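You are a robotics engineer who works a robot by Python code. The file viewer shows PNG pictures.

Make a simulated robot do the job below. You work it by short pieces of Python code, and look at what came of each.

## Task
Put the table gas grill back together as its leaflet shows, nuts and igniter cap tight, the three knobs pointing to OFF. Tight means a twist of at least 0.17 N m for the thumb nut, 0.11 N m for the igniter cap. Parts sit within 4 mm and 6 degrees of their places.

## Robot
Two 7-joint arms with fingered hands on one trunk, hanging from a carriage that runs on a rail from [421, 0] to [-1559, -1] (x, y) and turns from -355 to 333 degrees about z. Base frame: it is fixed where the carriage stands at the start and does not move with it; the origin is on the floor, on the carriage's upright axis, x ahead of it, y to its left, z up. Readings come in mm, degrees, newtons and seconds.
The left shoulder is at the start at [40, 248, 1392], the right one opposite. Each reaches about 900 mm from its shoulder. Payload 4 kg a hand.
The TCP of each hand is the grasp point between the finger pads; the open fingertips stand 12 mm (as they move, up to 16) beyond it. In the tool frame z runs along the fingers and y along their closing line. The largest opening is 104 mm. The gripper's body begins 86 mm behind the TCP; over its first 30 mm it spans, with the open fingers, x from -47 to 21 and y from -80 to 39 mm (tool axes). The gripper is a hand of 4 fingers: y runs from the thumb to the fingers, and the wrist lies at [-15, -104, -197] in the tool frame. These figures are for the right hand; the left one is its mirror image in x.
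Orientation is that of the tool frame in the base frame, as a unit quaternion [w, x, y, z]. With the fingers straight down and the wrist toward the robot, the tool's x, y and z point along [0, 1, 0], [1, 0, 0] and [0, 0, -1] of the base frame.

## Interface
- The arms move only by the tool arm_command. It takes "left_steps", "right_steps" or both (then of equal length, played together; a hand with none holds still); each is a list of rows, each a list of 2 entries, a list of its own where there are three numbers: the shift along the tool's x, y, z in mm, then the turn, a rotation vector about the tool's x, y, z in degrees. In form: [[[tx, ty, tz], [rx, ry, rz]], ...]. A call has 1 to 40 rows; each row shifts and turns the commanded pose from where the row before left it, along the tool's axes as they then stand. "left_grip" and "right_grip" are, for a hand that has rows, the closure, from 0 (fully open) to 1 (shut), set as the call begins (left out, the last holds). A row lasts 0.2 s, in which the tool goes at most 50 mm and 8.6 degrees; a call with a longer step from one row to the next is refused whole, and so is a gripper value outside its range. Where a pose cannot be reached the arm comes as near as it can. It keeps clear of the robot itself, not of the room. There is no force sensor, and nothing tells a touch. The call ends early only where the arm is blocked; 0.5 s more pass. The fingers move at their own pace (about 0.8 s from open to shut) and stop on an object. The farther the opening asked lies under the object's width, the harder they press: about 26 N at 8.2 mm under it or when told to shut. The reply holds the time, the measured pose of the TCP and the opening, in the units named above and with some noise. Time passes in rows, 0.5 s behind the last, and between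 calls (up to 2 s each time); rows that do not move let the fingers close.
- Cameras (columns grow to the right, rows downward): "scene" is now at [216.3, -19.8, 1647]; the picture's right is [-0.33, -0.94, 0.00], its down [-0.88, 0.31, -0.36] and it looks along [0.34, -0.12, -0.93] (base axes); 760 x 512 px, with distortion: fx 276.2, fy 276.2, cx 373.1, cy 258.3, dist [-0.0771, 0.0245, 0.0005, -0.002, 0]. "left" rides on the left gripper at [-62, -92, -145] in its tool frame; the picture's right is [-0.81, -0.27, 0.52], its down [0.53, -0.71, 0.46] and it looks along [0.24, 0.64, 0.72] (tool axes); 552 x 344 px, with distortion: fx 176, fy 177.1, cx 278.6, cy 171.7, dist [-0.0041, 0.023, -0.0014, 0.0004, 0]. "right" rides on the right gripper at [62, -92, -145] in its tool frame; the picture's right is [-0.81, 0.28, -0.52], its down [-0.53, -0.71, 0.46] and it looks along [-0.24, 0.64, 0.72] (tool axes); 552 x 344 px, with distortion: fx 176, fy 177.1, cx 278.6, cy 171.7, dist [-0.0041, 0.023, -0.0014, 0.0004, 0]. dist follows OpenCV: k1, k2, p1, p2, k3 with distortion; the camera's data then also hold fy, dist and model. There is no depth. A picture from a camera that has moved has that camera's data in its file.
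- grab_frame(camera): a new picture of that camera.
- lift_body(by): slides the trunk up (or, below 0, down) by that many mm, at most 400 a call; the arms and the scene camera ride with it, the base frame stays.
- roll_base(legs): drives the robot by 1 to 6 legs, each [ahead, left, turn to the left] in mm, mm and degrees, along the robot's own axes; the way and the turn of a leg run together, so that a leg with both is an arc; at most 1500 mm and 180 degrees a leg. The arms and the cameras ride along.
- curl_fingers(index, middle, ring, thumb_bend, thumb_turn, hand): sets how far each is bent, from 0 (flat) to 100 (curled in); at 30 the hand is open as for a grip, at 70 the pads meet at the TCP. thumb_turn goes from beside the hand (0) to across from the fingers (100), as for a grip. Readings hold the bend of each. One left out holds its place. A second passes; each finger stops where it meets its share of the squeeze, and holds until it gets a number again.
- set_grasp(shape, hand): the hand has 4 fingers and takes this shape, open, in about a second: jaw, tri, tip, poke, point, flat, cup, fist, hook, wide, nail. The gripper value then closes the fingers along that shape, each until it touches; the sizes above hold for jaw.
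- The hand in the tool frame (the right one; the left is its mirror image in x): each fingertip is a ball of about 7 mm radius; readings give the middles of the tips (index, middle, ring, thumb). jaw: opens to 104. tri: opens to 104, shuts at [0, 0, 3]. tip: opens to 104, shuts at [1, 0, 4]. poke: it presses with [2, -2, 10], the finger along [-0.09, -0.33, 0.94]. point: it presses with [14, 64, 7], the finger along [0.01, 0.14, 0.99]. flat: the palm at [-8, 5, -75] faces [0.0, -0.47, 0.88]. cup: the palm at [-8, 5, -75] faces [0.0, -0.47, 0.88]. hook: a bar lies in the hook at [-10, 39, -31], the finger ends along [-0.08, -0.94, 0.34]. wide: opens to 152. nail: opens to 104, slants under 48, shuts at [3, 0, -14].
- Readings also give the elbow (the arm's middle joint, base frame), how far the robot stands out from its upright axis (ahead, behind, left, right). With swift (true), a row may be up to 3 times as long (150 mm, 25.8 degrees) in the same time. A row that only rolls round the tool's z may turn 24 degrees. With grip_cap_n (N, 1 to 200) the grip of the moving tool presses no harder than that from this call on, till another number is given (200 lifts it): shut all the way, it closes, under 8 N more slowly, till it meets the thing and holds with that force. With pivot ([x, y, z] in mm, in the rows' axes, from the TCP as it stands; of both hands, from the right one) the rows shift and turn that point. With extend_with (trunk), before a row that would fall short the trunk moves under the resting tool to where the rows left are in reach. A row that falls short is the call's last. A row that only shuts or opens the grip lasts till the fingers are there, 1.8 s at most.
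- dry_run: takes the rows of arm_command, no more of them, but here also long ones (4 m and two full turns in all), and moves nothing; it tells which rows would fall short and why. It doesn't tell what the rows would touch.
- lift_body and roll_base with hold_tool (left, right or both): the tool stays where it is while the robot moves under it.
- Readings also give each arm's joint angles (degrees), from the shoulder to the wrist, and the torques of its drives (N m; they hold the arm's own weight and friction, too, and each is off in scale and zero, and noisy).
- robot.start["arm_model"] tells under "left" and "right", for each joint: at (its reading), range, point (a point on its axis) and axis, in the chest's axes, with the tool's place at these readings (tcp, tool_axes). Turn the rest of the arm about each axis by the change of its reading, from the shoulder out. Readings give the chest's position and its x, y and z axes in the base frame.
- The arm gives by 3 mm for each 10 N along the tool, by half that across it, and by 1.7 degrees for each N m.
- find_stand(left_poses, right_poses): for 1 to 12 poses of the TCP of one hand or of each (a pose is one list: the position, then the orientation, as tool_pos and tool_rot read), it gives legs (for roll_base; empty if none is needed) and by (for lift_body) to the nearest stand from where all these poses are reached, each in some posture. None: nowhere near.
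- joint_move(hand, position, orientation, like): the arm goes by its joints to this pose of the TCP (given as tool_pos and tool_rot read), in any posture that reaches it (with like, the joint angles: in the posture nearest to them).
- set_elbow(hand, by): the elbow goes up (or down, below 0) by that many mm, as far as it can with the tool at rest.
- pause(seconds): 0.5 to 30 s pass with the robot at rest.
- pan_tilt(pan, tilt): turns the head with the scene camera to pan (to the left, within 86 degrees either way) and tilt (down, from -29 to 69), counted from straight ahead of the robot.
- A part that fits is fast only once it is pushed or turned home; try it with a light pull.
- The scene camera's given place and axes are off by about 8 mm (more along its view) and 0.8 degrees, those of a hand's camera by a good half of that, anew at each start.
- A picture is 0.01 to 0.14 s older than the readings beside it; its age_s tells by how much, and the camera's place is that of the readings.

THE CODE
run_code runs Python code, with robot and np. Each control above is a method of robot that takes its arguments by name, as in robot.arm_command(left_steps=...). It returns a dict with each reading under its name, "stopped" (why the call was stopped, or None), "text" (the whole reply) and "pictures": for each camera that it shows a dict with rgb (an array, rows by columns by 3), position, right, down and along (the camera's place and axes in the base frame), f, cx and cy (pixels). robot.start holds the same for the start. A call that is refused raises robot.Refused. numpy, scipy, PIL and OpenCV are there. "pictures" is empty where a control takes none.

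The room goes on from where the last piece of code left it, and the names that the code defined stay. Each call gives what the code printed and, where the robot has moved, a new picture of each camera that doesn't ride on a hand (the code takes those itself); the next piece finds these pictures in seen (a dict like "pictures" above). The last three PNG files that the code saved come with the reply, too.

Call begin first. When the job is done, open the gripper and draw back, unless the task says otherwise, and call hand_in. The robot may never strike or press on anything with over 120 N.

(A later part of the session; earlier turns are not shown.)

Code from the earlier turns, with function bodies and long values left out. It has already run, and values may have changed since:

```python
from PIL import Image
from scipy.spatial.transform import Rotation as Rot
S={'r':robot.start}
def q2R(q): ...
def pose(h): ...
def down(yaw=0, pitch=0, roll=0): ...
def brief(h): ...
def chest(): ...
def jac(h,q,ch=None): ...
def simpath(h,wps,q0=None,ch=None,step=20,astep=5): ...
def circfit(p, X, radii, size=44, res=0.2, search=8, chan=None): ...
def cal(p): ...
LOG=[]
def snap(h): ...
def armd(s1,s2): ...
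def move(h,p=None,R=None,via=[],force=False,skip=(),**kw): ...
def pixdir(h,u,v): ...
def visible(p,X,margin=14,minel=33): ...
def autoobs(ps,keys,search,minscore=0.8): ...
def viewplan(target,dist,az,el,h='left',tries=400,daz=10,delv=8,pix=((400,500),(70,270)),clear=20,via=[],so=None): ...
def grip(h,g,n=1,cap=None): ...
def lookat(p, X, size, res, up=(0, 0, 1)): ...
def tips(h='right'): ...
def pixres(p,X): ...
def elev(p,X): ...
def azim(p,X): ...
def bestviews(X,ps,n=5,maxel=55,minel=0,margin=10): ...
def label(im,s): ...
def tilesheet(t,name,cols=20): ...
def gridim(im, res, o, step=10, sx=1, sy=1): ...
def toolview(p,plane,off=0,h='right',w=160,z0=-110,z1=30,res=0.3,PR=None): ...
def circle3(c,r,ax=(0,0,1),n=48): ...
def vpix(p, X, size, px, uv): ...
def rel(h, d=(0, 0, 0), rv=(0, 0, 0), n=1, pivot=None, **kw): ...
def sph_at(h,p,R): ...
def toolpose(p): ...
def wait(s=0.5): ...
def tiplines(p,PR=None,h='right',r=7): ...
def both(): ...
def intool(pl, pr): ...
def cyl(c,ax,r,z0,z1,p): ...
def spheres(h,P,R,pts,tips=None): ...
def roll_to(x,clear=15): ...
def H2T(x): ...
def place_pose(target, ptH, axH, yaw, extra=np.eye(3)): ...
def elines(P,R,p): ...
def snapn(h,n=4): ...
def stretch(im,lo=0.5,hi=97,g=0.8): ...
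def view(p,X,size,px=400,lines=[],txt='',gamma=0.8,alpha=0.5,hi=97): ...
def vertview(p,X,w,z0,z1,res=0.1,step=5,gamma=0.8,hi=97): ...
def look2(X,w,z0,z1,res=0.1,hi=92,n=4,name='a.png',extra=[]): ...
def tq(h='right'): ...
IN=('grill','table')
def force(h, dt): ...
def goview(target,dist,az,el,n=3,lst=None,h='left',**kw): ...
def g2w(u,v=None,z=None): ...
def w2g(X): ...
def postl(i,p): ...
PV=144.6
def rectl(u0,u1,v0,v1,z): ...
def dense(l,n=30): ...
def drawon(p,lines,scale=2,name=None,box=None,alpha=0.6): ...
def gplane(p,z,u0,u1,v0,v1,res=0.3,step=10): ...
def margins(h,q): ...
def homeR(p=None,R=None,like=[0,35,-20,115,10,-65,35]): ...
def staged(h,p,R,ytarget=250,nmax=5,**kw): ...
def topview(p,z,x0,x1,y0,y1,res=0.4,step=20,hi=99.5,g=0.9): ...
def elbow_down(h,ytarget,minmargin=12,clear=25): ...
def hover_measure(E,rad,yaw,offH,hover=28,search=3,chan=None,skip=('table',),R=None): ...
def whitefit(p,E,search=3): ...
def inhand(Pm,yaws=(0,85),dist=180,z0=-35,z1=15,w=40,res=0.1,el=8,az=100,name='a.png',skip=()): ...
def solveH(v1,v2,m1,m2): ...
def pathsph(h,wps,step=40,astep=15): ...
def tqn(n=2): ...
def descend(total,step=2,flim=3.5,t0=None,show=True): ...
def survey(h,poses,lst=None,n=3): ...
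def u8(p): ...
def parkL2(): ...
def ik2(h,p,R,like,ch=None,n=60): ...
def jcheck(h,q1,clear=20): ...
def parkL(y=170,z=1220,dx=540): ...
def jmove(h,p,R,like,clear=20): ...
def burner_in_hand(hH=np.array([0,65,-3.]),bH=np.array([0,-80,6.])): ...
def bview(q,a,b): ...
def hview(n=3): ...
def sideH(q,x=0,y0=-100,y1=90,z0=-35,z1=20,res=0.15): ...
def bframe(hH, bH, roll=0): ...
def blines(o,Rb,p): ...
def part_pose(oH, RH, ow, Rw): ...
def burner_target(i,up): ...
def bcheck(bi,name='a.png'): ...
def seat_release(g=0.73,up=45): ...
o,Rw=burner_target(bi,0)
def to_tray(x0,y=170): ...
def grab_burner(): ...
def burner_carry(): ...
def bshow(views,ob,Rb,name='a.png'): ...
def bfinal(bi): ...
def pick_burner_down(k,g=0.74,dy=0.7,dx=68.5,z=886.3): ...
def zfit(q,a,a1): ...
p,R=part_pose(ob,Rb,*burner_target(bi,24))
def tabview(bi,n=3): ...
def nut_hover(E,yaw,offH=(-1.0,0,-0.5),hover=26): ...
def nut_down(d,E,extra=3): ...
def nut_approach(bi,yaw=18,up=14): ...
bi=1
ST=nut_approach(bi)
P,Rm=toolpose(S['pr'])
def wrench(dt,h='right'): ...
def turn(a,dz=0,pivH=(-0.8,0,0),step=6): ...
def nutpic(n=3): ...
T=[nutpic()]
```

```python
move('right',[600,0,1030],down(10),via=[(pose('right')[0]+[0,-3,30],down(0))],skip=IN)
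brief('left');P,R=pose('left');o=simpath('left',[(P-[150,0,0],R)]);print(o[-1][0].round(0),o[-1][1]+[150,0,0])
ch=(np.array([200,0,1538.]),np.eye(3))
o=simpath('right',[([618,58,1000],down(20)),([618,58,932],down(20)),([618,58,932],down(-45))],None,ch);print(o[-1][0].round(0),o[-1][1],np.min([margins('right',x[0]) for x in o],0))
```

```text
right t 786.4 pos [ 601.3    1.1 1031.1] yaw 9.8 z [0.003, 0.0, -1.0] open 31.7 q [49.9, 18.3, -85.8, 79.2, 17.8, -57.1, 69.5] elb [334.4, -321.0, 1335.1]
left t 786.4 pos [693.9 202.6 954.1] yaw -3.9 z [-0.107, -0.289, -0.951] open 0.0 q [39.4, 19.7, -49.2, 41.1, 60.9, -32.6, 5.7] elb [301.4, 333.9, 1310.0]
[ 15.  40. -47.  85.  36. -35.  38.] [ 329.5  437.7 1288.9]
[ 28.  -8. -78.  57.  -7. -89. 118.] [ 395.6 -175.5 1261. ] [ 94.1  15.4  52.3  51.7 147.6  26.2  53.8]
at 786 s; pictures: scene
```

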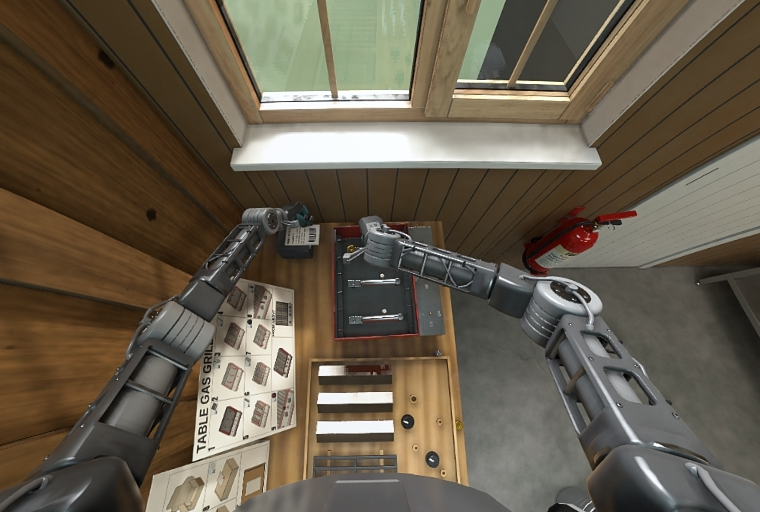

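```python
move('right',[470,-100,1050],down(10),skip=('grill',),quiet=True)
staged('left',pose('left')[0]+[-20,0,90],pose('left')[1]);elbow_down('left',260)
c=chest()[0];staged('left',np.array([c[0]+450,190,1120.]),down(-15,5));elbow_down('left',280)
roll_to(200)
NUT=g2w(116.4*bi-1.0,PV-1.0,0)
def nut_view_setup(NUT,y0=22,y1=-45):
    p=np.r_[NUT[:2],933.];wps=[(p+[-10,-30,110],down(y0)),(p+[0,0,70],down(y0)),(p,down(y0)),(p,down(y1))];so=pathsph('right',wps);v=None
    for dist in(200,230,260,300):
        v=viewplan(np.r_[NUT[:2],930],dist,90,51,pix=((410,470),(110,230)),daz=20,delv=3,clear=20,tries=2500,so=so)
        if v is not None: break
    move('left',*v,step=30,astep=7);print(snap('left')['position'])
nut_view_setup(NUT)
```

```text
left t 789.4 pos [ 672.8  202.4 1041.5] yaw -3.9 z [-0.11, -0.289, -0.951] open 0.0 q [36.1, 33.4, -49.8, 70.4, 51.0, -44.0, 26.6] elb [271.3, 404.9, 1321.1]
left elbow [241.2, 300.4, 1255.2] planned [ 238.7  285.8 1251.2]
left t 793.2 pos [ 498.8  191.5 1120.4] yaw -15.0 z [0.089, -0.025, -0.996] open 0.0 q [-10.5, 22.8, -12.9, 123.4, 13.6, -64.3, 9.4] elb [65.5, 368.8, 1234.4]
left elbow [47.0, 301.5, 1218.6] planned [  44.6  274.9 1216.9]
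chest [198.5, -0.1, 1538.1]
no view 0
no view 0
left t 797.6 pos [678.9 221.5 959.6] yaw 2.7 z [-0.413, -0.313, -0.855] open 0.0 q [8.5, 12.0, -6.9, 78.2, 25.5, -72.6, 13.6] elb [319.5, 309.8, 1229.7]
[ 668.   204.  1140.5]
at 798 s; pictures: scene
```

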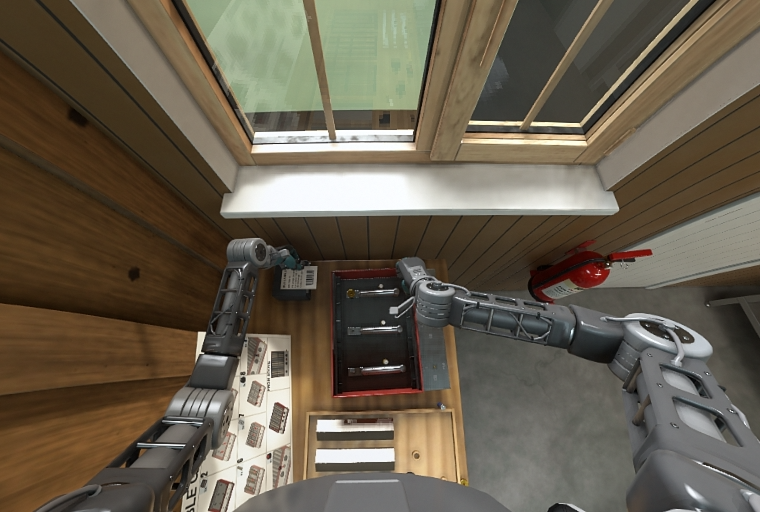

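```python
elbow_down('right',380)
def to_nut(NUT,ztop,yaw=18):
    R=down(yaw);G=np.r_[NUT[:2],ztop-0.8]+R@H2T([0.3,0,0])
    move('right',G+[0,0,70],R,via=[(G+[-10,-30,105],R)],skip=('grill',),quiet=True);wait()
    move('right',G+[0,0,22],R,skip=IN,step=15,quiet=True);wait();move('right',G+[0,0,22],R,skip=IN,step=15,quiet=True);wait()
    pr=cal(snapn('right',3));pl=cal(snapn('left',3));E=np.r_[NUT[:2],ztop];PR=toolpose(pr)
    tilesheet([view(q,E,60,350,[circle3(E,3.2),circle3(E,12)]+tiplines(q,PR),hi=99.5) for q in(pr,pl)],'a.png');print('todo',G-PR[0]);return G-PR[0]
d=to_nut(NUT,937);brief('right')
```

```text
right elbow [270.0, -379.3, 1243.3] planned [ 265.9 -375.8 1239.6]
todo [ -0.4  -0.1 -22.7]
right t 804.8 pos [617.6  56.8 958.3] yaw 17.7 z [-0.002, 0.004, -1.0] open 31.7 q [8.5, 6.2, -53.6, 84.6, -13.6, -55.3, 43.0] elb [303.8, -259.0, 1218.5]
at 805 s; pictures: scene, a.png
```

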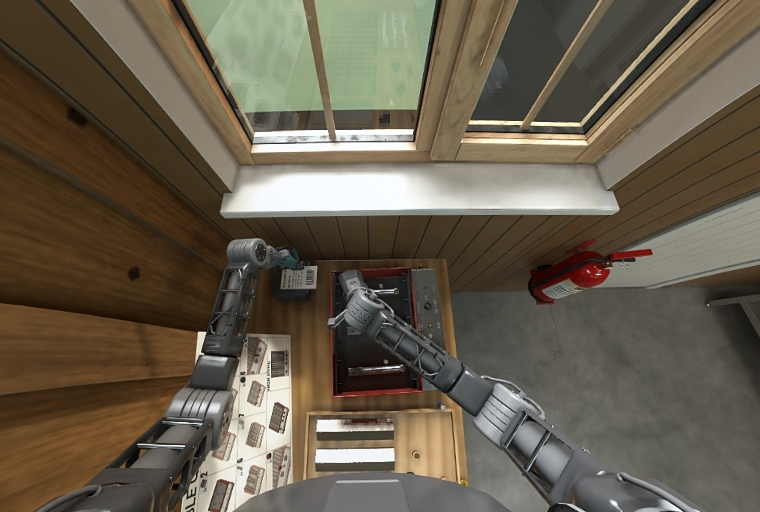

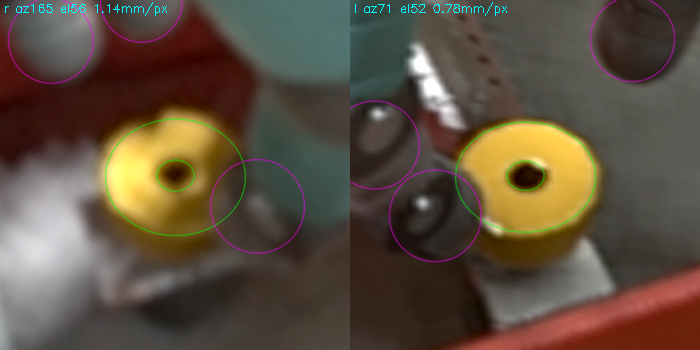

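```python
rel('right',[d[0],d[1],0]);t0=tqn(2);rel('right',[0,0,d[2]+8],n=3);descend(8,2,2.5,t0)
def nutz(z0,n=3):
    pl=cal(snapn('left',n));E=np.r_[NUT[:2],z0];En,s=circfit(pl,E,[(3.2,1)],search=3,size=30);dd=En-pl['position'];t=(E[:2]-pl['position'][:2])@dd[:2]/(dd[:2]@dd[:2])
    X=pl['position']+dd*t;S['nutview']=view(pl,X,36,200,hi=99);return X[2]
def stroke(ang=50,cap=12,dz=0,back=True,gopen=0.70):
    grip('right',1,cap=cap);y0=pose('right')[1]
    ta=tq();turn(-ang,dz,pivH=(-0.5,0,0),step=7);tc=tqn(2);yaw=np.degrees(Rot.from_matrix(pose('right')[1]@y0.T).as_rotvec()[2]);tp=np.array(S['r']['right_fingertips'])[[0,1,3],:2].ravel()
    grip('right',gopen,n=2);to=tqn(2);W=wrench(tc-to)
    if back: turn(ang,0,pivH=(-0.5,0,0),step=8.4)
    z=nutz(S.get('nz',937));S['nz']=z
    print('turned %.0f'%yaw,'F',W[:3],'Mz %.2f'%W[5],'tips',tp,'nut z %.2f'%z,'tcp',pose('right')[0]);return W,z
S['nz']=nutz(937);print(S['nz']);T=[S['nutview']]
for i in range(3):
    stroke(50,12,-0.3);T.append(S['nutview'])
tilesheet(T,'a.png');brief('right')
```

```text
2:z942.1 F[-0.1 -0.4 -0.1] | 4:z941.4 F[-0.8 -0.7  0.9] | 6:z938.9 F[-0.5 -0.6  0.6] | 8:z936.0 F[-0.5 -0.3  0.3]
936.4977114025423
turned -50 F [-4.  -2.6  0.7] Mz 0.22 tips [  8.6  16.8  -9.7  14.7  -0.7 -15.8] nut z 935.79 tcp [616.5  59.1 938.2]
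turned -50 F [ 0.4  1.1 -0.4] Mz -0.08 tips [  9.4  14.3  -9.1  15.3   0.5 -17.8] nut z 936.24 tcp [617.9  58.1 937.3]
turned -50 F [ 0.9 -1.3 -0.2] Mz 0.00 tips [  8.6  13.7  -8.2  15.2  -0.2 -17.2] nut z 935.69 tcp [615.7  59.7 936.5]
right t 831.8 pos [615.7  59.7 936.5] yaw 17.7 z [-0.004, -0.002, -1.0] open 31.1 q [33.9, 13.7, -88.4, 79.8, -0.9, -55.5, 74.2] elb [422.0, -296.5, 1270.4]
at 832 s; pictures: scene, a.png
```

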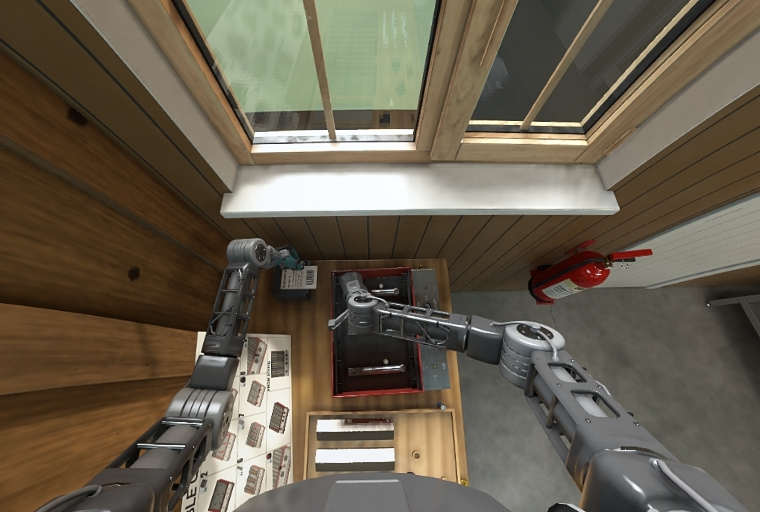

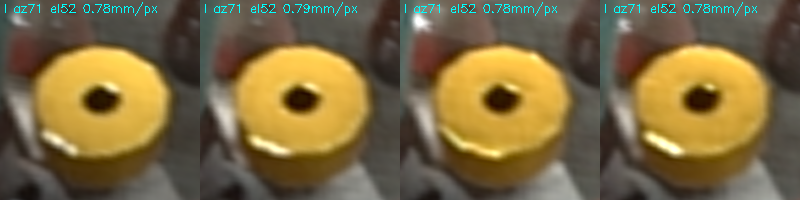

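```python
REF=snap('left')
def nutz(z0,n=3):
    p=snapn('left',n)
    for k in('position','right','down','along'): p[k]=REF[k]
    pl=cal(p);E=np.r_[NUT[:2],z0];En,s=circfit(pl,E,[(3.2,1),(11.9,-1)],search=3,size=36);dd=En-pl['position'];t=(E[:2]-pl['position'][:2])@dd[:2]/(dd[:2]@dd[:2])
    X=pl['position']+dd*t;S['nutview']=view(pl,np.r_[NUT[:2],930],44,200,hi=99);return X[2]
S['nz']=nutz(936);print(S['nz']);T=[S['nutview']]
for i in range(6):
    if S['r']['right_elbow'][2]>1310: elbow_down('right',270)
    W,z=stroke(50,12,-0.4);T.append(S['nutview'])
    if abs(W[5])>0.2: break
tilesheet(T,'a.png');brief('right')
```

```text
935.6393641125493
turned -50 F [ 2.6  0.4 -1.2] Mz -0.08 tips [  9.7  14.   -9.   15.4  -0.4 -17.3] nut z 935.62 tcp [617.   58.3 936.5]
turned -50 F [ 2.8  3.4 -1.4] Mz 0.03 tips [  8.9  12.4  -9.5  14.4   0.3 -16.9] nut z 935.32 tcp [616.5  58.4 938.6]
turned -50 F [ 0.5  0.8 -0.1] Mz -0.16 tips [ 10.5  14.2  -9.   13.8  -0.5 -16.6] nut z 934.98 tcp [615.   57.6 936.2]
turned -50 F [ 2.5  0.4 -0.2] Mz -0.02 tips [  8.8  14.5  -8.3  15.1   0.2 -15.8] nut z 934.64 tcp [616.7  57.2 935.7]
turned -50 F [ 1.5  1.3 -0.3] Mz -0.04 tips [  9.   14.2  -8.9  14.9   0.  -15.7] nut z 934.34 tcp [616.8  57.9 936.1]
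turned -50 F [ 4.5  1.9 -1.1] Mz -0.05 tips [  8.7  12.4  -8.9  15.1   0.5 -16.4] nut z 935.04 tcp [617.7  58.2 936.8]
right t 877.1 pos [617.7  58.2 936.8] yaw 18.0 z [-0.007, -0.01, -1.0] open 32.1 q [40.3, 13.3, -96.8, 79.7, 2.7, -55.6, 80.6] elb [443.9, -294.2, 1290.2]
at 877 s; pictures: scene, a.png
```

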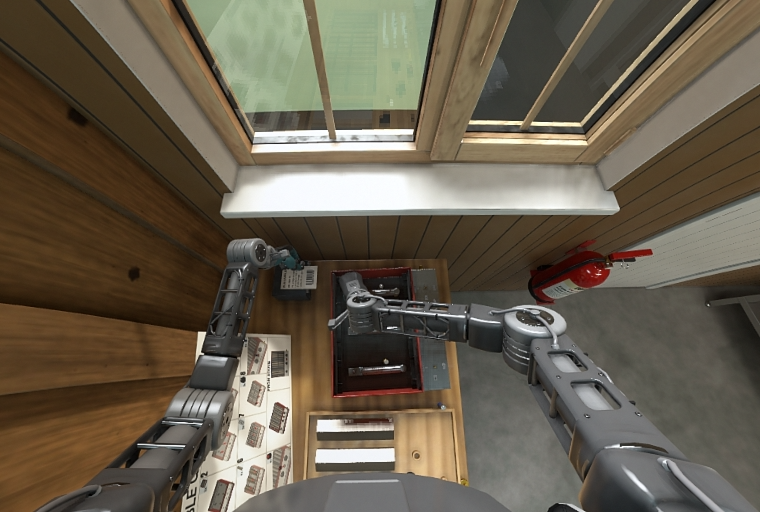

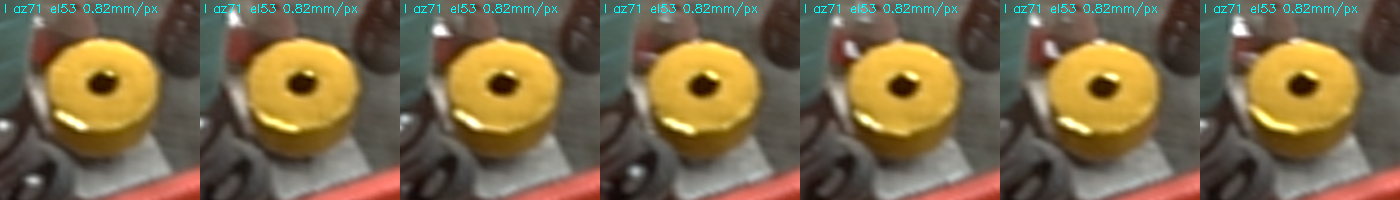

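```python
a=tqn(3);rel('right',[0,0,6]);wait();print(pose('right')[0]);b=tqn(3);print(force('right',a-b))
descend(9,1.5,3,b)
for l in LOG[-75:-30:3]: print(l['time'],l['right_tool_pos'],np.round(np.degrees(np.arctan2(*q2R(l['right_tool_rot'])[[1,0],1]))),l['right_joint torques'],l['right_opening'])
```

```text
[616.9  57.6 943.1]
[-0.1  0.   0.4]
2:z942.2 F[-0.4 -0.7  1.2] | 3:z940.5 F[-0.4 -0.5  0.3] | 4:z939.7 F[-1.  -1.2  2.2] | 6:z937.1 F[-0.7 -0.7  1. ] | 8:z934.7 F[-1.1 -1.3  2.1] | 9:z934.9 F[ 0.  -0.5  0.1]
804.3 [617.7, 56.7, 958.2] 18.0 [8.8, -6.84, 2.84, 5.8, -0.35, 0.45, 0.08] 31.7
805.5 [617.6, 56.9, 958.4] 18.0 [9.53, -6.63, 2.34, 5.73, -0.28, 0.47, 0.08] 31.7
807.4 [618.1, 57.0, 941.4] 18.0 [9.46, -7.54, 2.45, 5.34, -0.34, 0.57, 0.06] 31.7
810.7 [617.3, 56.1, 936.2] 18.0 [10.68, -8.85, 2.57, 6.62, -0.38, 1.01, 0.1] 15.6
814.7 [616.4, 57.8, 937.3] -32.0 [9.66, -9.98, 1.82, 5.56, -0.49, -0.12, 0.06] 29.8
818.0 [616.4, 58.7, 937.9] 18.0 [11.35, -4.73, 6.02, 5.22, -0.4, 0.43, 0.07] 16.1
821.8 [617.6, 57.9, 936.8] -32.0 [10.55, -10.13, 3.45, 4.99, -0.51, -0.15, 0.04] 31.8
825.5 [618.1, 58.0, 937.2] 18.0 [11.45, -3.85, 6.59, 4.82, -0.39, 0.21, 0.07] 16.7
829.6 [617.7, 58.1, 936.7] -32.0 [11.14, -8.75, 3.99, 4.8, -0.48, -0.18, 0.06] 31.3
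833.0 [616.4, 58.7, 936.7] 18.0 [12.43, -3.92, 6.98, 4.68, -0.49, 0.27, 0.12] 18.5
837.0 [617.5, 58.4, 937.0] -32.0 [11.9, -9.14, 4.52, 4.79, -0.52, -0.16, 0.08] 32.2
841.0 [616.9, 58.5, 936.4] 18.0 [12.27, -3.03, 7.46, 3.76, -0.41, -0.17, 0.03] 17.8
845.1 [616.3, 57.2, 937.1] -32.0 [11.76, -9.09, 4.76, 4.61, -0.53, -0.21, 0.07] 31.1
848.5 [618.4, 56.8, 936.8] 18.0 [12.05, -4.89, 7.27, 4.02, -0.43, 0.22, 0.1] 17.3
852.3 [618.2, 56.8, 936.4] -32.0 [11.83, -9.24, 4.95, 4.45, -0.52, -0.23, 0.06] 32.6
at 883 s; pictures: scene
```

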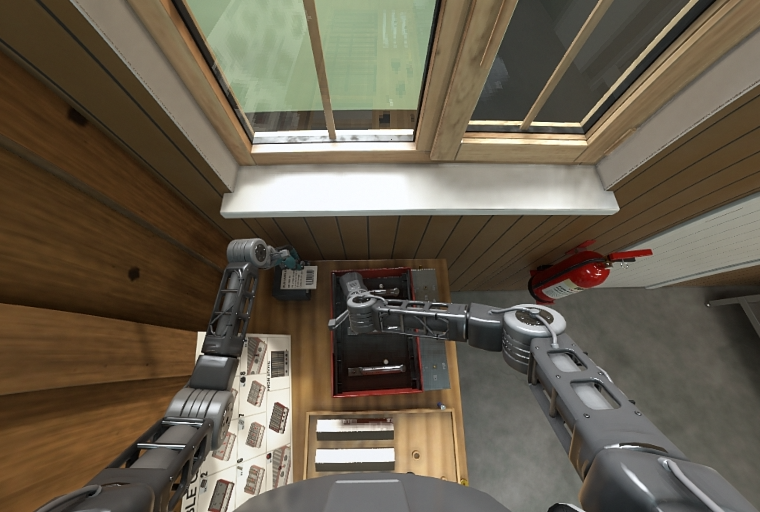

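```python
def recenter(tgt,yaw,tol=0.8):
    wait();P,R=pose('right');P2,R2=toolpose(cal(snap('right')));d=tgt-P2;rv=np.degrees(Rot.from_matrix(down(yaw)@R2.T).as_rotvec())
    if np.linalg.norm(d)>tol or np.linalg.norm(rv)>0.7:
        assert np.linalg.norm(d)<6 and np.linalg.norm(rv)<6,(d,rv)
        rel('right',d*0.8,rv=rv*0.8)
def stroke(ang=46,cap=12,gopen=0.70,nt=3):
    grip('right',1,cap=cap);y0=pose('right')[1];tp0=np.array(S['r']['right_fingertips'])[[0,1,3],:2]
    turn(-ang,-0.3,pivH=(-0.5,0,0),step=7);tc=tqn(nt);yaw=np.degrees(Rot.from_matrix(pose('right')[1]@y0.T).as_rotvec()[2]);tp=np.array(S['r']['right_fingertips'])[[0,1,3],:2]
    grip('right',gopen,n=2);to=tqn(nt);W=wrench(tc-to);assert abs(yaw+ang)<4,yaw
    turn(ang,0,pivH=(-0.5,0,0),step=8.4)
    z=nutz(S.get('nz',937));S['nz']=z
    print('F',W[:3],'Mz %.2f'%W[5],'dq7 %.2f'%(tc-to)[6],'tipx',tp[:,0],'nut z %.2f'%z,'tcp',pose('right')[0]);return W,z
def strokes(nmax,yaw0=18,ang=46,cap=12,mlim=0.2,zmin=932.):
    T=[]
    for i in range(nmax):
        if S['r']['right_elbow'][2]>1305: elbow_down('right',260)
        recenter(np.r_[NUT[:2],max(S['nz']-0.8,zmin)]+down(yaw0)@H2T([0.5,0,0]),yaw0)
        W,z=stroke(ang,cap);T.append(S['nutview'])
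        if W[5]>mlim: break
    tilesheet(T,'a.png',6)
S['nz']=934.6;strokes(10)
```

```text
F [ 1.4  1.  -1.7] Mz -0.07 dq7 -0.04 tipx [ 8.3 -9.2  0.8] nut z 934.48 tcp [616.7  58.8 932.5]
F [ 2.2  3.4 -0.2] Mz -0.07 dq7 -0.10 tipx [ 9.1 -9.9 -0.3] nut z 934.28 tcp [616.7  56.6 932.5]
F [1.9 0.1 0.2] Mz -0.03 dq7 -0.03 tipx [ 8.7 -8.8  0.6] nut z 934.09 tcp [616.9  58.1 933.8]
F [ 2.5 -0.4  1.2] Mz -0.03 dq7 -0.06 tipx [ 9.1 -9.5 -0.1] nut z 934.07 tcp [616.4  59.2 932.2]
F [-0.7  0.6 -0.2] Mz 0.01 dq7 0.03 tipx [  9.7 -10.6   0.6] nut z 934.28 tcp [619.1  57.2 931.5]
F [ 0.6  3.3 -2.2] Mz 0.03 dq7 -0.04 tipx [ 9.1 -8.  -0.3] nut z 933.93 tcp [617.7  57.1 934.6]
F [ 0.8  2.9 -3.3] Mz -0.05 dq7 -0.06 tipx [ 8.3 -8.6  0.3] nut z 934.12 tcp [616.8  57.7 932.3]
F [-1.6  0.1 -4.8] Mz 0.14 dq7 0.06 tipx [10.3 -9.1 -0.1] nut z 933.61 tcp [617.6  57.5 934.2]
F [ 1.3  3.2 -1.4] Mz -0.17 dq7 -0.07 tipx [ 9.7 -8.7  0.6] nut z 933.39 tcp [616.6  57.5 932.9]
F [ 0.6  2.8 -0.5] Mz -0.16 dq7 -0.08 tipx [ 9.  -9.8 -0.7] nut z 933.45 tcp [616.3  59.  933.1]
at 978 s; pictures: scene, a.png
```

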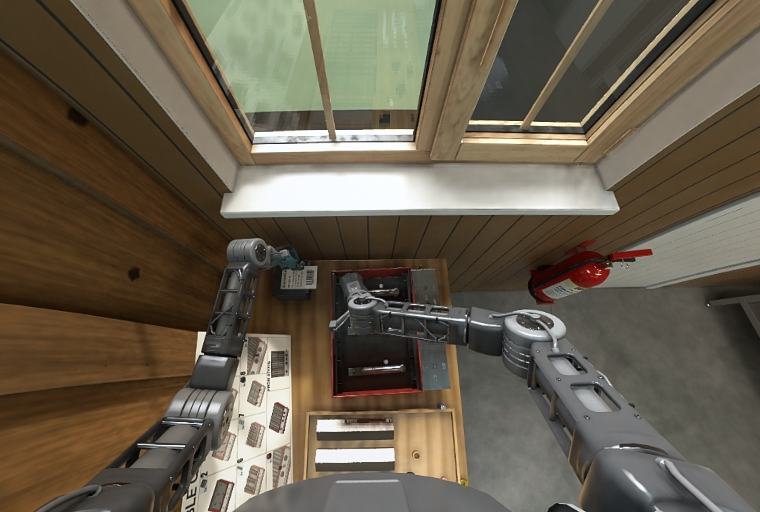

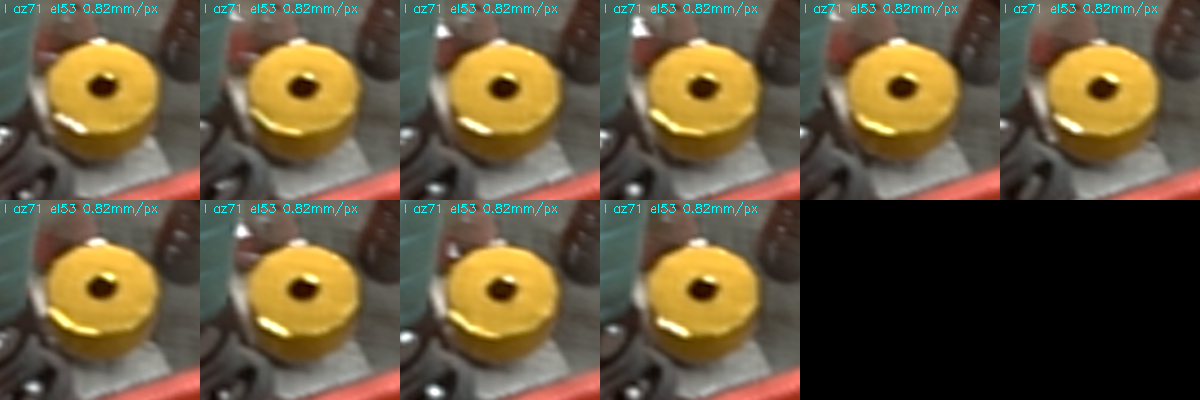

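```python
strokes(18,mlim=0.2)
```

```text
F [ 0.1  1.  -0.3] Mz -0.01 dq7 0.01 tipx [ 9.2 -8.7  0.1] nut z 933.25 tcp [617.8  58.  931.6]
F [ 1.   2.5 -2.8] Mz 0.06 dq7 -0.03 tipx [ 9.  -8.6  0. ] nut z 933.24 tcp [617.8  57.1 934.4]
F [ 3.   3.4 -1.4] Mz -0.04 dq7 -0.08 tipx [ 8.4 -8.7 -1.1] nut z 932.89 tcp [616.9  58.1 932. ]
F [ 3.   2.2 -1.2] Mz 0.02 dq7 -0.09 tipx [ 8.9 -9.4  0.7] nut z 932.96 tcp [616.   58.6 932.3]
F [ 0.1  0.5 -0. ] Mz 0.03 dq7 0.03 tipx [ 8.9 -9.4 -1.1] nut z 932.64 tcp [616.2  60.  930.9]
F [-3.1  2.1 -3.1] Mz 0.08 dq7 0.06 tipx [ 8.  -9.2  0.6] nut z 932.80 tcp [617.8  58.3 930.4]
F [ 0.2  2.9 -1.2] Mz -0.10 dq7 -0.07 tipx [ 9.2 -8.2 -0.4] nut z 932.52 tcp [616.9  56.2 932.1]
F [ 0.3  0.4 -0.2] Mz -0.00 dq7 0.01 tipx [ 8.6 -9.5 -1. ] nut z 932.52 tcp [617.1  57.3 931.8]
F [ 1.1  0.9 -0.3] Mz -0.05 dq7 -0.05 tipx [ 8.8 -8.8 -0.1] nut z 932.18 tcp [617.1  58.3 931.9]
F [1.5 0.2 1.2] Mz -0.11 dq7 -0.05 tipx [ 9.3 -7.4 -0.1] nut z 932.43 tcp [618.   57.4 933.1]
F [ 2.7  0.2 -0.7] Mz -0.04 dq7 -0.07 tipx [ 9.5 -7.9  1.2] nut z 932.00 tcp [617.4  58.6 929.1]
F [ 2.9  2.3 -0.7] Mz -0.11 dq7 -0.07 tipx [10.3 -7.6  0.1] nut z 932.00 tcp [616.5  58.3 933.1]
F [ 1.8  2.8 -1.6] Mz 0.10 dq7 0.02 tipx [ 8.9 -8.6 -0.8] nut z 931.96 tcp [615.1  57.7 931.7]
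F [-1.  -0.9  0.5] Mz 0.25 dq7 0.22 tipx [ 8.7 -8.6 -2. ] nut z 931.39 tcp [617.7  58.4 932.6]
at 1110 s; pictures: scene, a.png
```

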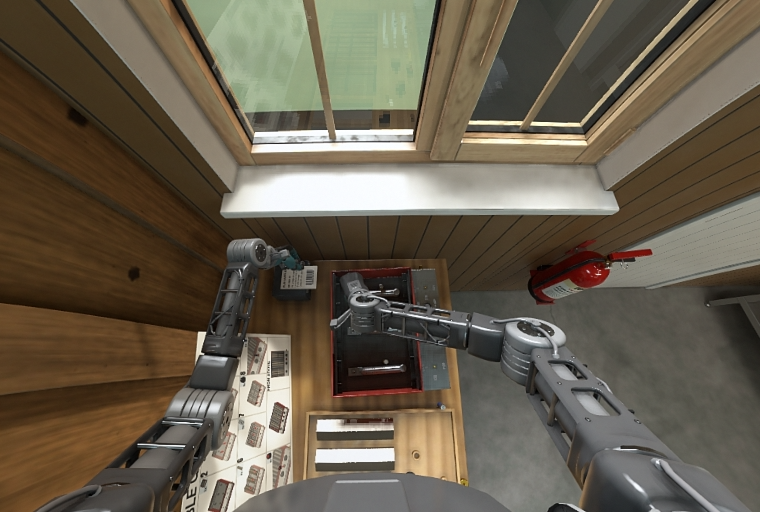

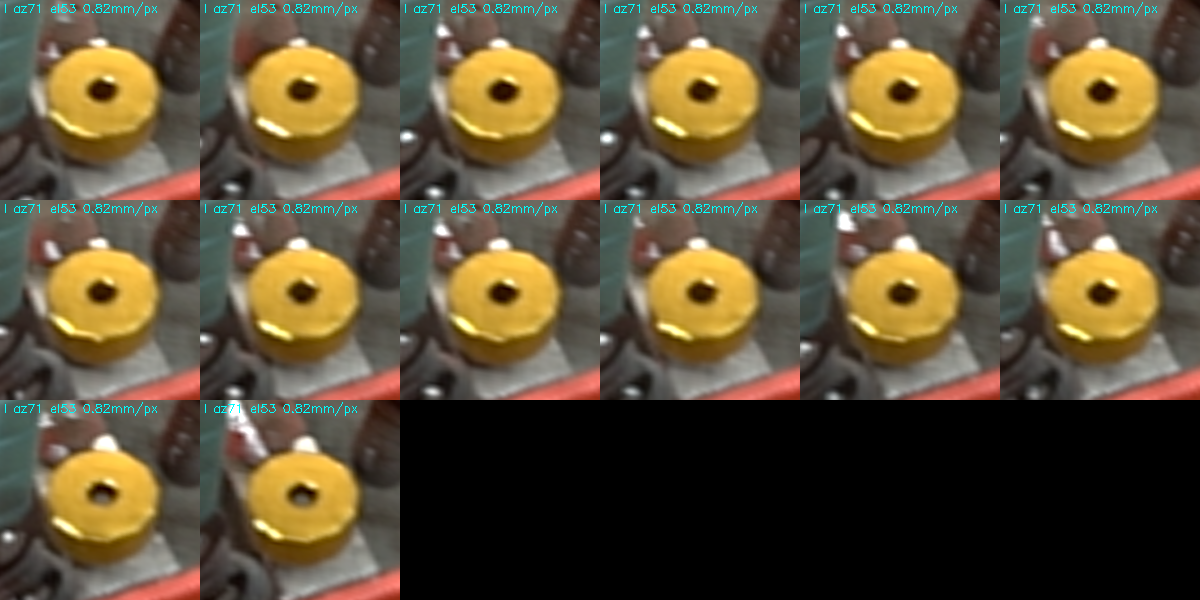

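```python
T=[S['nutview']]
for i in range(2):
    recenter(np.r_[NUT[:2],932]+down(18)@H2T([0.5,0,0]),18);stroke(25,19,nt=4);T.append(S['nutview'])
tilesheet(T,'a.png')
```

```text
F [ 0.9  3.5 -1.5] Mz 0.04 dq7 0.03 tipx [ 9.6 -9.7 -0.2] nut z 931.60 tcp [617.6  57.3 930.9]
F [ 1.6  6.  -2.7] Mz 0.10 dq7 -0.02 tipx [ 8.7 -7.3 -1.3] nut z 931.56 tcp [616.2  57.7 931.6]
at 1128 s; pictures: scene, a.png
```

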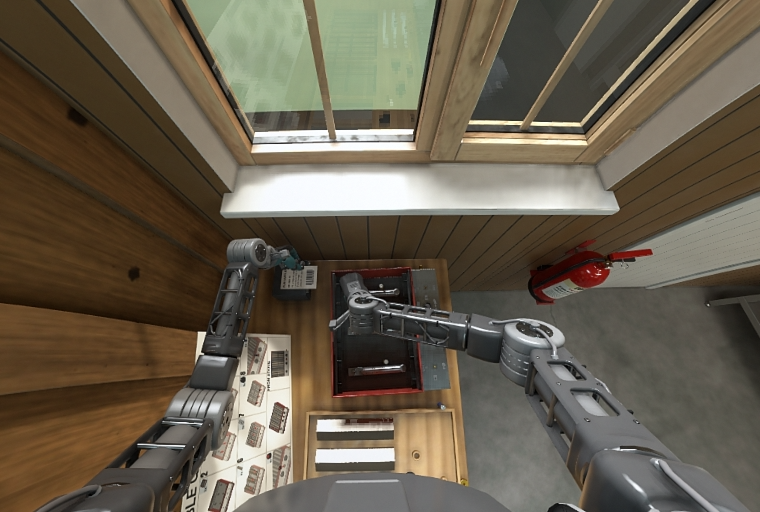

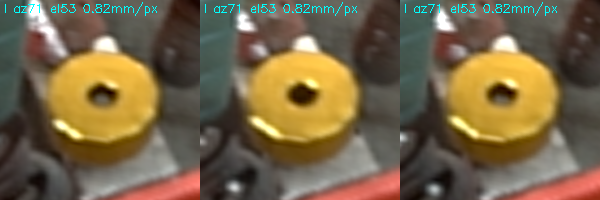

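```python
def twist_test(cap=19,nstep=5,da=3,yaw0=10,z=932,gopen=0.70,pic=True):
    recenter(np.r_[NUT[:2],z]+down(yaw0)@H2T([0.5,0,0]),yaw0)
    turn(2);turn(-2);base=[]
    for i in range(nstep): turn(-da);base.append(tq())
    turn(nstep*da+2,step=8);turn(-2);nutz(z);T=[S['nutview']]
    grip('right',1,cap=cap);out=[]
    for i in range(nstep):
        turn(-da);W=wrench(tq()-base[i]);tp=np.array(S['r']['right_fingertips'])[[0,1,3],0];out.append(W[5]);print('  %d Mz %.2f dq7 %.2f'%(i,W[5],(tq()-base[i])[6]),'F',W[:3],'tipx',tp)
    grip('right',gopen,n=2);turn(nstep*da,step=8);nutz(z);T.append(S['nutview']);return T,out
turn(-8)
T,o=twist_test();T2,o=twist_test();tilesheet(T+T2,'a.png')
```

```text
0 Mz 0.03 dq7 -0.01 F [ 1.4  2.3 -0.9] tipx [ 7.7 -9.2 -0.2]
  1 Mz 0.11 dq7 0.02 F [ 1.7  3.1 -1.3] tipx [ 7.7 -9.2 -1.2]
  2 Mz 0.02 dq7 0.00 F [ 1.8  4.5 -2.3] tipx [ 7.9 -9.2 -1.2]
  3 Mz 0.28 dq7 -0.02 F [ 0.5  1.7 -0.3] tipx [ 7.9 -9.5 -2.5]
  4 Mz -0.04 dq7 -0.04 F [ 3.6  4.8 -2. ] tipx [ 7.9 -9.5 -2.5]
  0 Mz 0.15 dq7 0.03 F [ 2.9 -0.2  0.3] tipx [ 8.9 -8.1  0.3]
  1 Mz -0.07 dq7 -0.02 F [ 3.4  0.7 -0.5] tipx [ 9.8 -8.1 -1.6]
  2 Mz 0.06 dq7 -0.06 F [ 3.2  1.9 -0.2] tipx [ 9.8 -8.5 -1.6]
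  3 Mz 0.41 dq7 0.05 F [ 3.5  0.3 -0.4] tipx [ 9.1 -9.1 -0.8]
  4 Mz 0.05 dq7 -0.12 F [ 3.9  1.7 -0.9] tipx [10.1 -9.1 -1.1]
at 1155 s; pictures: scene, a.png
```

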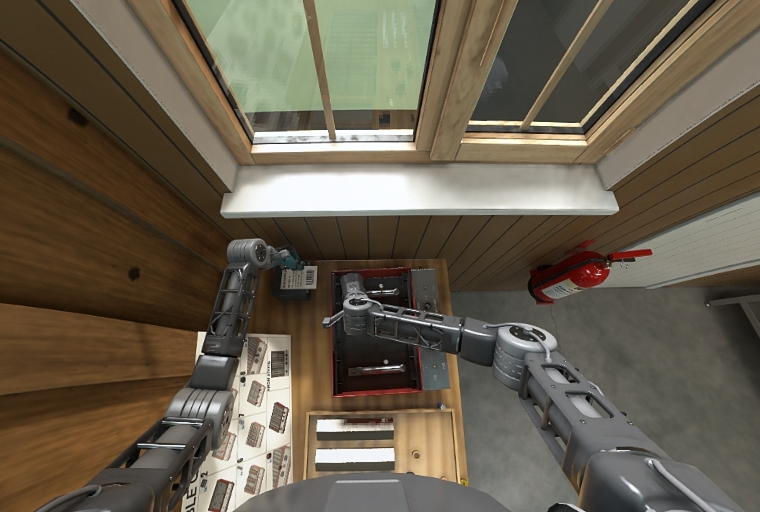

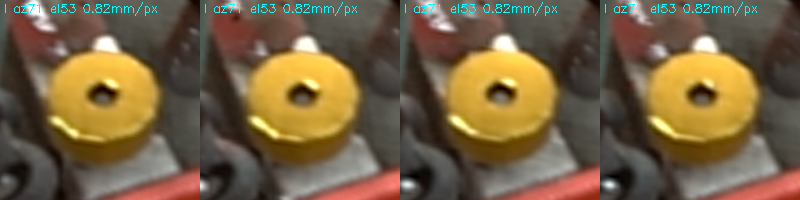

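```python
def null_force(to,it=2):
    for i in range(it):
        F=force('right',tqn(2)-to)
        if np.linalg.norm(F[:2])<1.2: break
        rel('right',np.r_[F[:2]*0.35,0])
    return F
def brisk(cap=22,ang=30,yaw0=14,z=932,gopen=0.70,step=8.4,nrel=5):
    recenter(np.r_[NUT[:2],z]+down(yaw0)@H2T([0.5,0,0]),yaw0)
    turn(-ang,step=step);base=tqn(5);turn(ang,step=8.4);to=tqn(2);nutz(z);T=[S['nutview']]
    grip('right',1,cap=cap);F=null_force(to)
    turn(-ang,step=step);out=[]
    for i in range(nrel):
        dt=tq()-base;W=wrench(dt);out.append('Mz %.2f dq7 %.2f F%s'%(W[5],dt[6],W[:3]));wait()
    tp=np.array(S['r']['right_fingertips'])[[0,1,3],0];print(' | '.join(out),tp)
    grip('right',gopen,n=2);turn(ang,step=8.4);nutz(z);T.append(S['nutview']);return T
turn(4);T=brisk();T+=brisk(ang=38);tilesheet(T,'a.png')
```

```text
Mz 0.18 dq7 0.01 F[ 2.9  4.4 -1.8] | Mz -0.03 dq7 -0.01 F[ 2.7  6.1 -3.8] | Mz 0.07 dq7 0.01 F[ 1.   3.2 -2.1] | Mz 0.07 dq7 0.09 F[ 0.9  2.7 -2.7] | Mz 0.11 dq7 0.11 F[ 0.8  2.4 -2.8] [10.7 -7.7 -0.8]
Mz 0.15 dq7 -0.01 F[ 3.6  6.  -3.9] | Mz 0.02 dq7 -0.01 F[ 2.2  6.3 -3.4] | Mz 0.15 dq7 0.02 F[ 2.1  5.7 -2.9] | Mz 0.09 dq7 0.02 F[ 2.9  5.9 -3.7] | Mz 0.16 dq7 0.03 F[ 2.9  5.5 -3.2] [ 8.4 -9.7 -0.9]
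at 1184 s; pictures: scene, a.png
```

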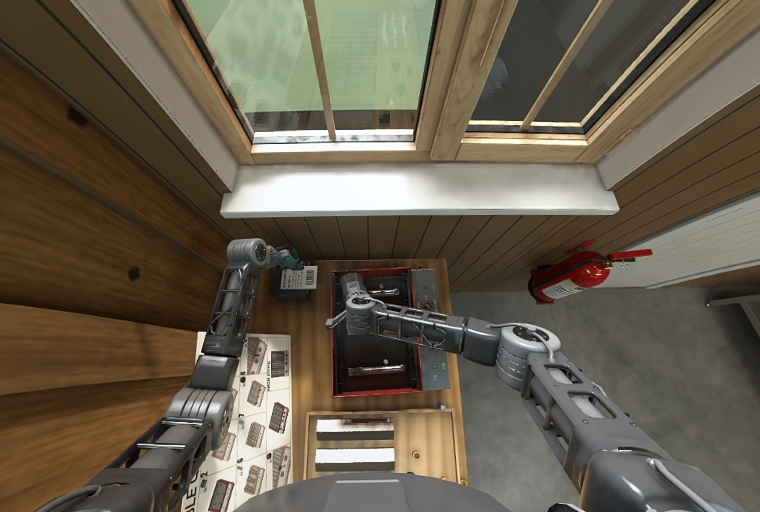

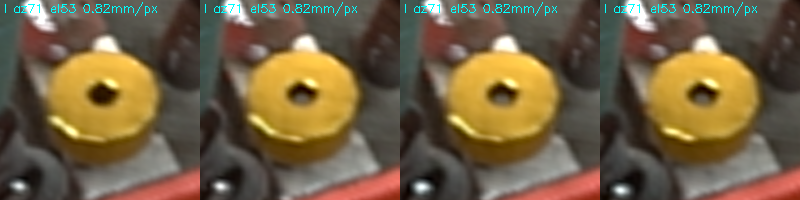

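```python
import inspect, time
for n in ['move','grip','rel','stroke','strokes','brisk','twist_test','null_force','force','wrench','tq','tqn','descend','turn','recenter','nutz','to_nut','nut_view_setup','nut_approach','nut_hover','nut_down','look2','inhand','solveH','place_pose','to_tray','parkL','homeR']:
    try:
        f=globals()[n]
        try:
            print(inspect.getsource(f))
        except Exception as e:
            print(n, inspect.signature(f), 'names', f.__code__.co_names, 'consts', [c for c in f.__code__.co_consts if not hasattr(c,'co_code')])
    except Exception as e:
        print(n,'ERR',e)
print({k:(v if k!='pictures' and k!='text' else None) for k,v in S['r'].items()})
```

```text
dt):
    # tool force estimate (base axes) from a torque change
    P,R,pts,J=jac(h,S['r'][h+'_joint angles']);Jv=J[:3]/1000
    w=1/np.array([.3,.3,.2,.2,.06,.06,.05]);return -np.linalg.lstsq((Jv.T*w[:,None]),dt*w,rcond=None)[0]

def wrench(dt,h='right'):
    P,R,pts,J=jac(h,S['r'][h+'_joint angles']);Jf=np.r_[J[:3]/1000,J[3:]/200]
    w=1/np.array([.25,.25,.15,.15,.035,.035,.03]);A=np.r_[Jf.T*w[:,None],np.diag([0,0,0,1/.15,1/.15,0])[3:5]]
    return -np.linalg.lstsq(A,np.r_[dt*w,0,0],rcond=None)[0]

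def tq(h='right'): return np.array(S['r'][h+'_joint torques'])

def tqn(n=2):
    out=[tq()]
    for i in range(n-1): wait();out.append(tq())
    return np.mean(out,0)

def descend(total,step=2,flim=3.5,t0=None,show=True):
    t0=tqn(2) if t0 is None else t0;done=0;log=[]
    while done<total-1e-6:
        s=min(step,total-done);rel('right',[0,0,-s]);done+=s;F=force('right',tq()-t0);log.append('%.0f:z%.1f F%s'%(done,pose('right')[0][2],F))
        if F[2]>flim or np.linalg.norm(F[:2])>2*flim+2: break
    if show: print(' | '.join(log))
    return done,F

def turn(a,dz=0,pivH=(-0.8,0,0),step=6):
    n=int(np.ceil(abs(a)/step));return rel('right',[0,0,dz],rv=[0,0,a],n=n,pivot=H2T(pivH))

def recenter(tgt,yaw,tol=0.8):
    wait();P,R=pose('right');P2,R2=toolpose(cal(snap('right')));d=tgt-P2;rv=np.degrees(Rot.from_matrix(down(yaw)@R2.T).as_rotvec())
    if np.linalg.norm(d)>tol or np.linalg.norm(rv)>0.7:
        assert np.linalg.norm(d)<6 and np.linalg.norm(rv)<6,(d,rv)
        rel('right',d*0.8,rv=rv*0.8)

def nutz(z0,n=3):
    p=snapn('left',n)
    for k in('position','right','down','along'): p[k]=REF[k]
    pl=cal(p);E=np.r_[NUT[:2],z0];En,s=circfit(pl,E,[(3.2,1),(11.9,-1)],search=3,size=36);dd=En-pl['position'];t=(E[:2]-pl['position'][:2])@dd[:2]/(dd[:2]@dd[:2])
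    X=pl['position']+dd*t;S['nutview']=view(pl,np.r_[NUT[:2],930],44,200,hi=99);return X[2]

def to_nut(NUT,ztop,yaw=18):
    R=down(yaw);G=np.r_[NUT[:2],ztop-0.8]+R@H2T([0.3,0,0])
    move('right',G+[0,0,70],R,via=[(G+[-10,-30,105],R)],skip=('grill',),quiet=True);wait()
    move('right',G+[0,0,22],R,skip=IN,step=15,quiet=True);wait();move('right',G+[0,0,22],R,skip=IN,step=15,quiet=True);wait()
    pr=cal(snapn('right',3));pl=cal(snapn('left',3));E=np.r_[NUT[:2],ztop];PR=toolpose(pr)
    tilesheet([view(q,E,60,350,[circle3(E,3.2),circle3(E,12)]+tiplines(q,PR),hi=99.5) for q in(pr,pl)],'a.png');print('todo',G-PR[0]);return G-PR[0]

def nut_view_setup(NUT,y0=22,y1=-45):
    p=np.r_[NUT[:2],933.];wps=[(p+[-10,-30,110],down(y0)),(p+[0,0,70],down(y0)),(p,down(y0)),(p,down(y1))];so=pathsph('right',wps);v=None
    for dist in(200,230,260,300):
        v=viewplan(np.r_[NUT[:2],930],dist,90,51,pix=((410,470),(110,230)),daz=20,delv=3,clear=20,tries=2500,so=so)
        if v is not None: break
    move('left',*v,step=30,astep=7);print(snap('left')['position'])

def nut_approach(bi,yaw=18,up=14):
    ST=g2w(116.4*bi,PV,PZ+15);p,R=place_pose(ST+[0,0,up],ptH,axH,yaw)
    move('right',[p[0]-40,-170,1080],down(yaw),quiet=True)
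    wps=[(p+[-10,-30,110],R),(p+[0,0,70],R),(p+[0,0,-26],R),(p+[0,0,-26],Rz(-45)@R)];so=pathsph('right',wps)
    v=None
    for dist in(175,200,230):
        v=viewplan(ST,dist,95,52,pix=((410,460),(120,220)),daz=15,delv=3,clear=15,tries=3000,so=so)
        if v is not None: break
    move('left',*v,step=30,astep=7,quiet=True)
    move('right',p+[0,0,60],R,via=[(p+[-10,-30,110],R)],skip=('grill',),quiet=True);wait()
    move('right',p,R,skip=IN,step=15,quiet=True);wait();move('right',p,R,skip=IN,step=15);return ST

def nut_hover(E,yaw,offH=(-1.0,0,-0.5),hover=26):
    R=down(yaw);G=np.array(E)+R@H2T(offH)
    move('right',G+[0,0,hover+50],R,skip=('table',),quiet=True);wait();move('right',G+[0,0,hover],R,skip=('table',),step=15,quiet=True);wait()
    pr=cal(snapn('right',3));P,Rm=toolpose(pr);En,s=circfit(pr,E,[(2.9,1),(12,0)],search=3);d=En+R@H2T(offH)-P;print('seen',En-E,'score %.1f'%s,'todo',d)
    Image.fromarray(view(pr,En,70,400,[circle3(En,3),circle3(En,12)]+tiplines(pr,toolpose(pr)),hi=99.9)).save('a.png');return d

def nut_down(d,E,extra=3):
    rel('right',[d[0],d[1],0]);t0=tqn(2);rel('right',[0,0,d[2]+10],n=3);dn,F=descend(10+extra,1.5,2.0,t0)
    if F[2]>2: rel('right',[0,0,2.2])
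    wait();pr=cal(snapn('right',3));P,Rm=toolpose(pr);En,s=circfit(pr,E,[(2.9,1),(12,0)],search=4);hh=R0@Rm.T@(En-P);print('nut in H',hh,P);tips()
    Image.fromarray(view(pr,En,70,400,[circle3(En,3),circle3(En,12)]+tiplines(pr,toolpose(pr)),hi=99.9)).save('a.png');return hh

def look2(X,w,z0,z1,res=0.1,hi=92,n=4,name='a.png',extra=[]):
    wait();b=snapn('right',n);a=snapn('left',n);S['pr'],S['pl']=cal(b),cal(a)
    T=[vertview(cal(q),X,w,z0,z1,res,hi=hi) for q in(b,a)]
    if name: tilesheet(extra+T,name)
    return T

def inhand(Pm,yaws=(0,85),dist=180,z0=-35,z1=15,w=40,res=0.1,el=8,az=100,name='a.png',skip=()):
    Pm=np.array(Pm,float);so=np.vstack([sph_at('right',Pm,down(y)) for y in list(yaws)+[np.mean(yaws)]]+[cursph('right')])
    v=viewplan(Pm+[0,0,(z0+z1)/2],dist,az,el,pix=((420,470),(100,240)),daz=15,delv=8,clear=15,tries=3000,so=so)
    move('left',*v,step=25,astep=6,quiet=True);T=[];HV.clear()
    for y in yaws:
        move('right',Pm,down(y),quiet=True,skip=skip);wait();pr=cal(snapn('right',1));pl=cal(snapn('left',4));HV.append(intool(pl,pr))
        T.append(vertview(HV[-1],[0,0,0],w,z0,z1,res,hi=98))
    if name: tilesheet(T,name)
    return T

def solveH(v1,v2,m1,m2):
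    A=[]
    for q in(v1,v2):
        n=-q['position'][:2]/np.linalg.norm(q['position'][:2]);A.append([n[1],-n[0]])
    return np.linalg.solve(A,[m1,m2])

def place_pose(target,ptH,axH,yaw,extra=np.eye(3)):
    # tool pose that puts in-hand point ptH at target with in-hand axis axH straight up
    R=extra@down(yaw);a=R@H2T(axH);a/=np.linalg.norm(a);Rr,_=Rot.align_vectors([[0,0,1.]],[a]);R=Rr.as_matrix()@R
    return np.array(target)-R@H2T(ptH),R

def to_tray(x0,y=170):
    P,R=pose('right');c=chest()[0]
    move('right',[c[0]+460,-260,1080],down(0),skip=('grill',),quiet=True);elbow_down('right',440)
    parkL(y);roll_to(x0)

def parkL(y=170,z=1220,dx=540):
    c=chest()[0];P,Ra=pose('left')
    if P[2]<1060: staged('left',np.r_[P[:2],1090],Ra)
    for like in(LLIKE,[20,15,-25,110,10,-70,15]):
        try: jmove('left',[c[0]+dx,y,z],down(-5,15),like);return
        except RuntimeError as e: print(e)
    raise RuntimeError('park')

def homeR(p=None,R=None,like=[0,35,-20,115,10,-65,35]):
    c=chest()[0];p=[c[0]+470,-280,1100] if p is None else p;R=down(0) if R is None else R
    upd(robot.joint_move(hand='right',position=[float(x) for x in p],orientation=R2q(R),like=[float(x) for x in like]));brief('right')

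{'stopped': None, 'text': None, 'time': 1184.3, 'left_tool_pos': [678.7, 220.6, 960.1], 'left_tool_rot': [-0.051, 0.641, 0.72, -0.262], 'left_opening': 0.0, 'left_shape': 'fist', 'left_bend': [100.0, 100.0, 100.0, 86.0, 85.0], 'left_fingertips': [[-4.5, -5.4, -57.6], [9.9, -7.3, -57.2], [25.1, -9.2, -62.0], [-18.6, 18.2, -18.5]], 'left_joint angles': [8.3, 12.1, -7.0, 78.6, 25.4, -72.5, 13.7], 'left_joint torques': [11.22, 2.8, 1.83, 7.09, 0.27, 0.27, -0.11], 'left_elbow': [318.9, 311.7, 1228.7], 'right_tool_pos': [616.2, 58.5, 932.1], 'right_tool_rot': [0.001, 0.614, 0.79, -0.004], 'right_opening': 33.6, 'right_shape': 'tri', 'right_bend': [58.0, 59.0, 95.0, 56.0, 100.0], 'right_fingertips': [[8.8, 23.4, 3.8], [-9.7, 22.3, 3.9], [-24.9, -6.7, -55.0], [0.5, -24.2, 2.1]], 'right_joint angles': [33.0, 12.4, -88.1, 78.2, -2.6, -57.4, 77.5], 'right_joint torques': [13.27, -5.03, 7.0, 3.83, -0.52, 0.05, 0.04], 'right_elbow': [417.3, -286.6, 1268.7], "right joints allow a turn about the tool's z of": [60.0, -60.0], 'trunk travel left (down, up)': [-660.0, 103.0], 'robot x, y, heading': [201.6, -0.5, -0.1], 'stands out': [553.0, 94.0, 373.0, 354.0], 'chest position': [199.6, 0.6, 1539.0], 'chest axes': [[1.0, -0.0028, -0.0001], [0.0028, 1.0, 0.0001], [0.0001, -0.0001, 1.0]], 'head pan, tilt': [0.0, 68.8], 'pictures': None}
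at 1184 s; pictures: none, as the robot has not moved
```

```python
pr=cal(snapn('right',4));pl=cal(snapn('left',4));E=np.r_[NUT[:2],931.6];PR=toolpose(pr);print(PR[0])
tilesheet([view(q,E-[0,0,5],90,500,[circle3(E,3.2),circle3(E,12)],hi=99) for q in(pr,pl)],'a.png')
Image.fromarray(u8(pl['rgb'])).resize((1104,688)).save('b.png')
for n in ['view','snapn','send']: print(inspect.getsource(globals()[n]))
```

```text
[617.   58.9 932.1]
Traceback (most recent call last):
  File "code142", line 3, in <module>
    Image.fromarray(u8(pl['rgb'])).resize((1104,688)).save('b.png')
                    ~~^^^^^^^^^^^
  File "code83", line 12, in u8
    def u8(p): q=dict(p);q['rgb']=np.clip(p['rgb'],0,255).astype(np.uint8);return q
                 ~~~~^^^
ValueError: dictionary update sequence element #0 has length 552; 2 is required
at 1184 s; pictures: a.png
```

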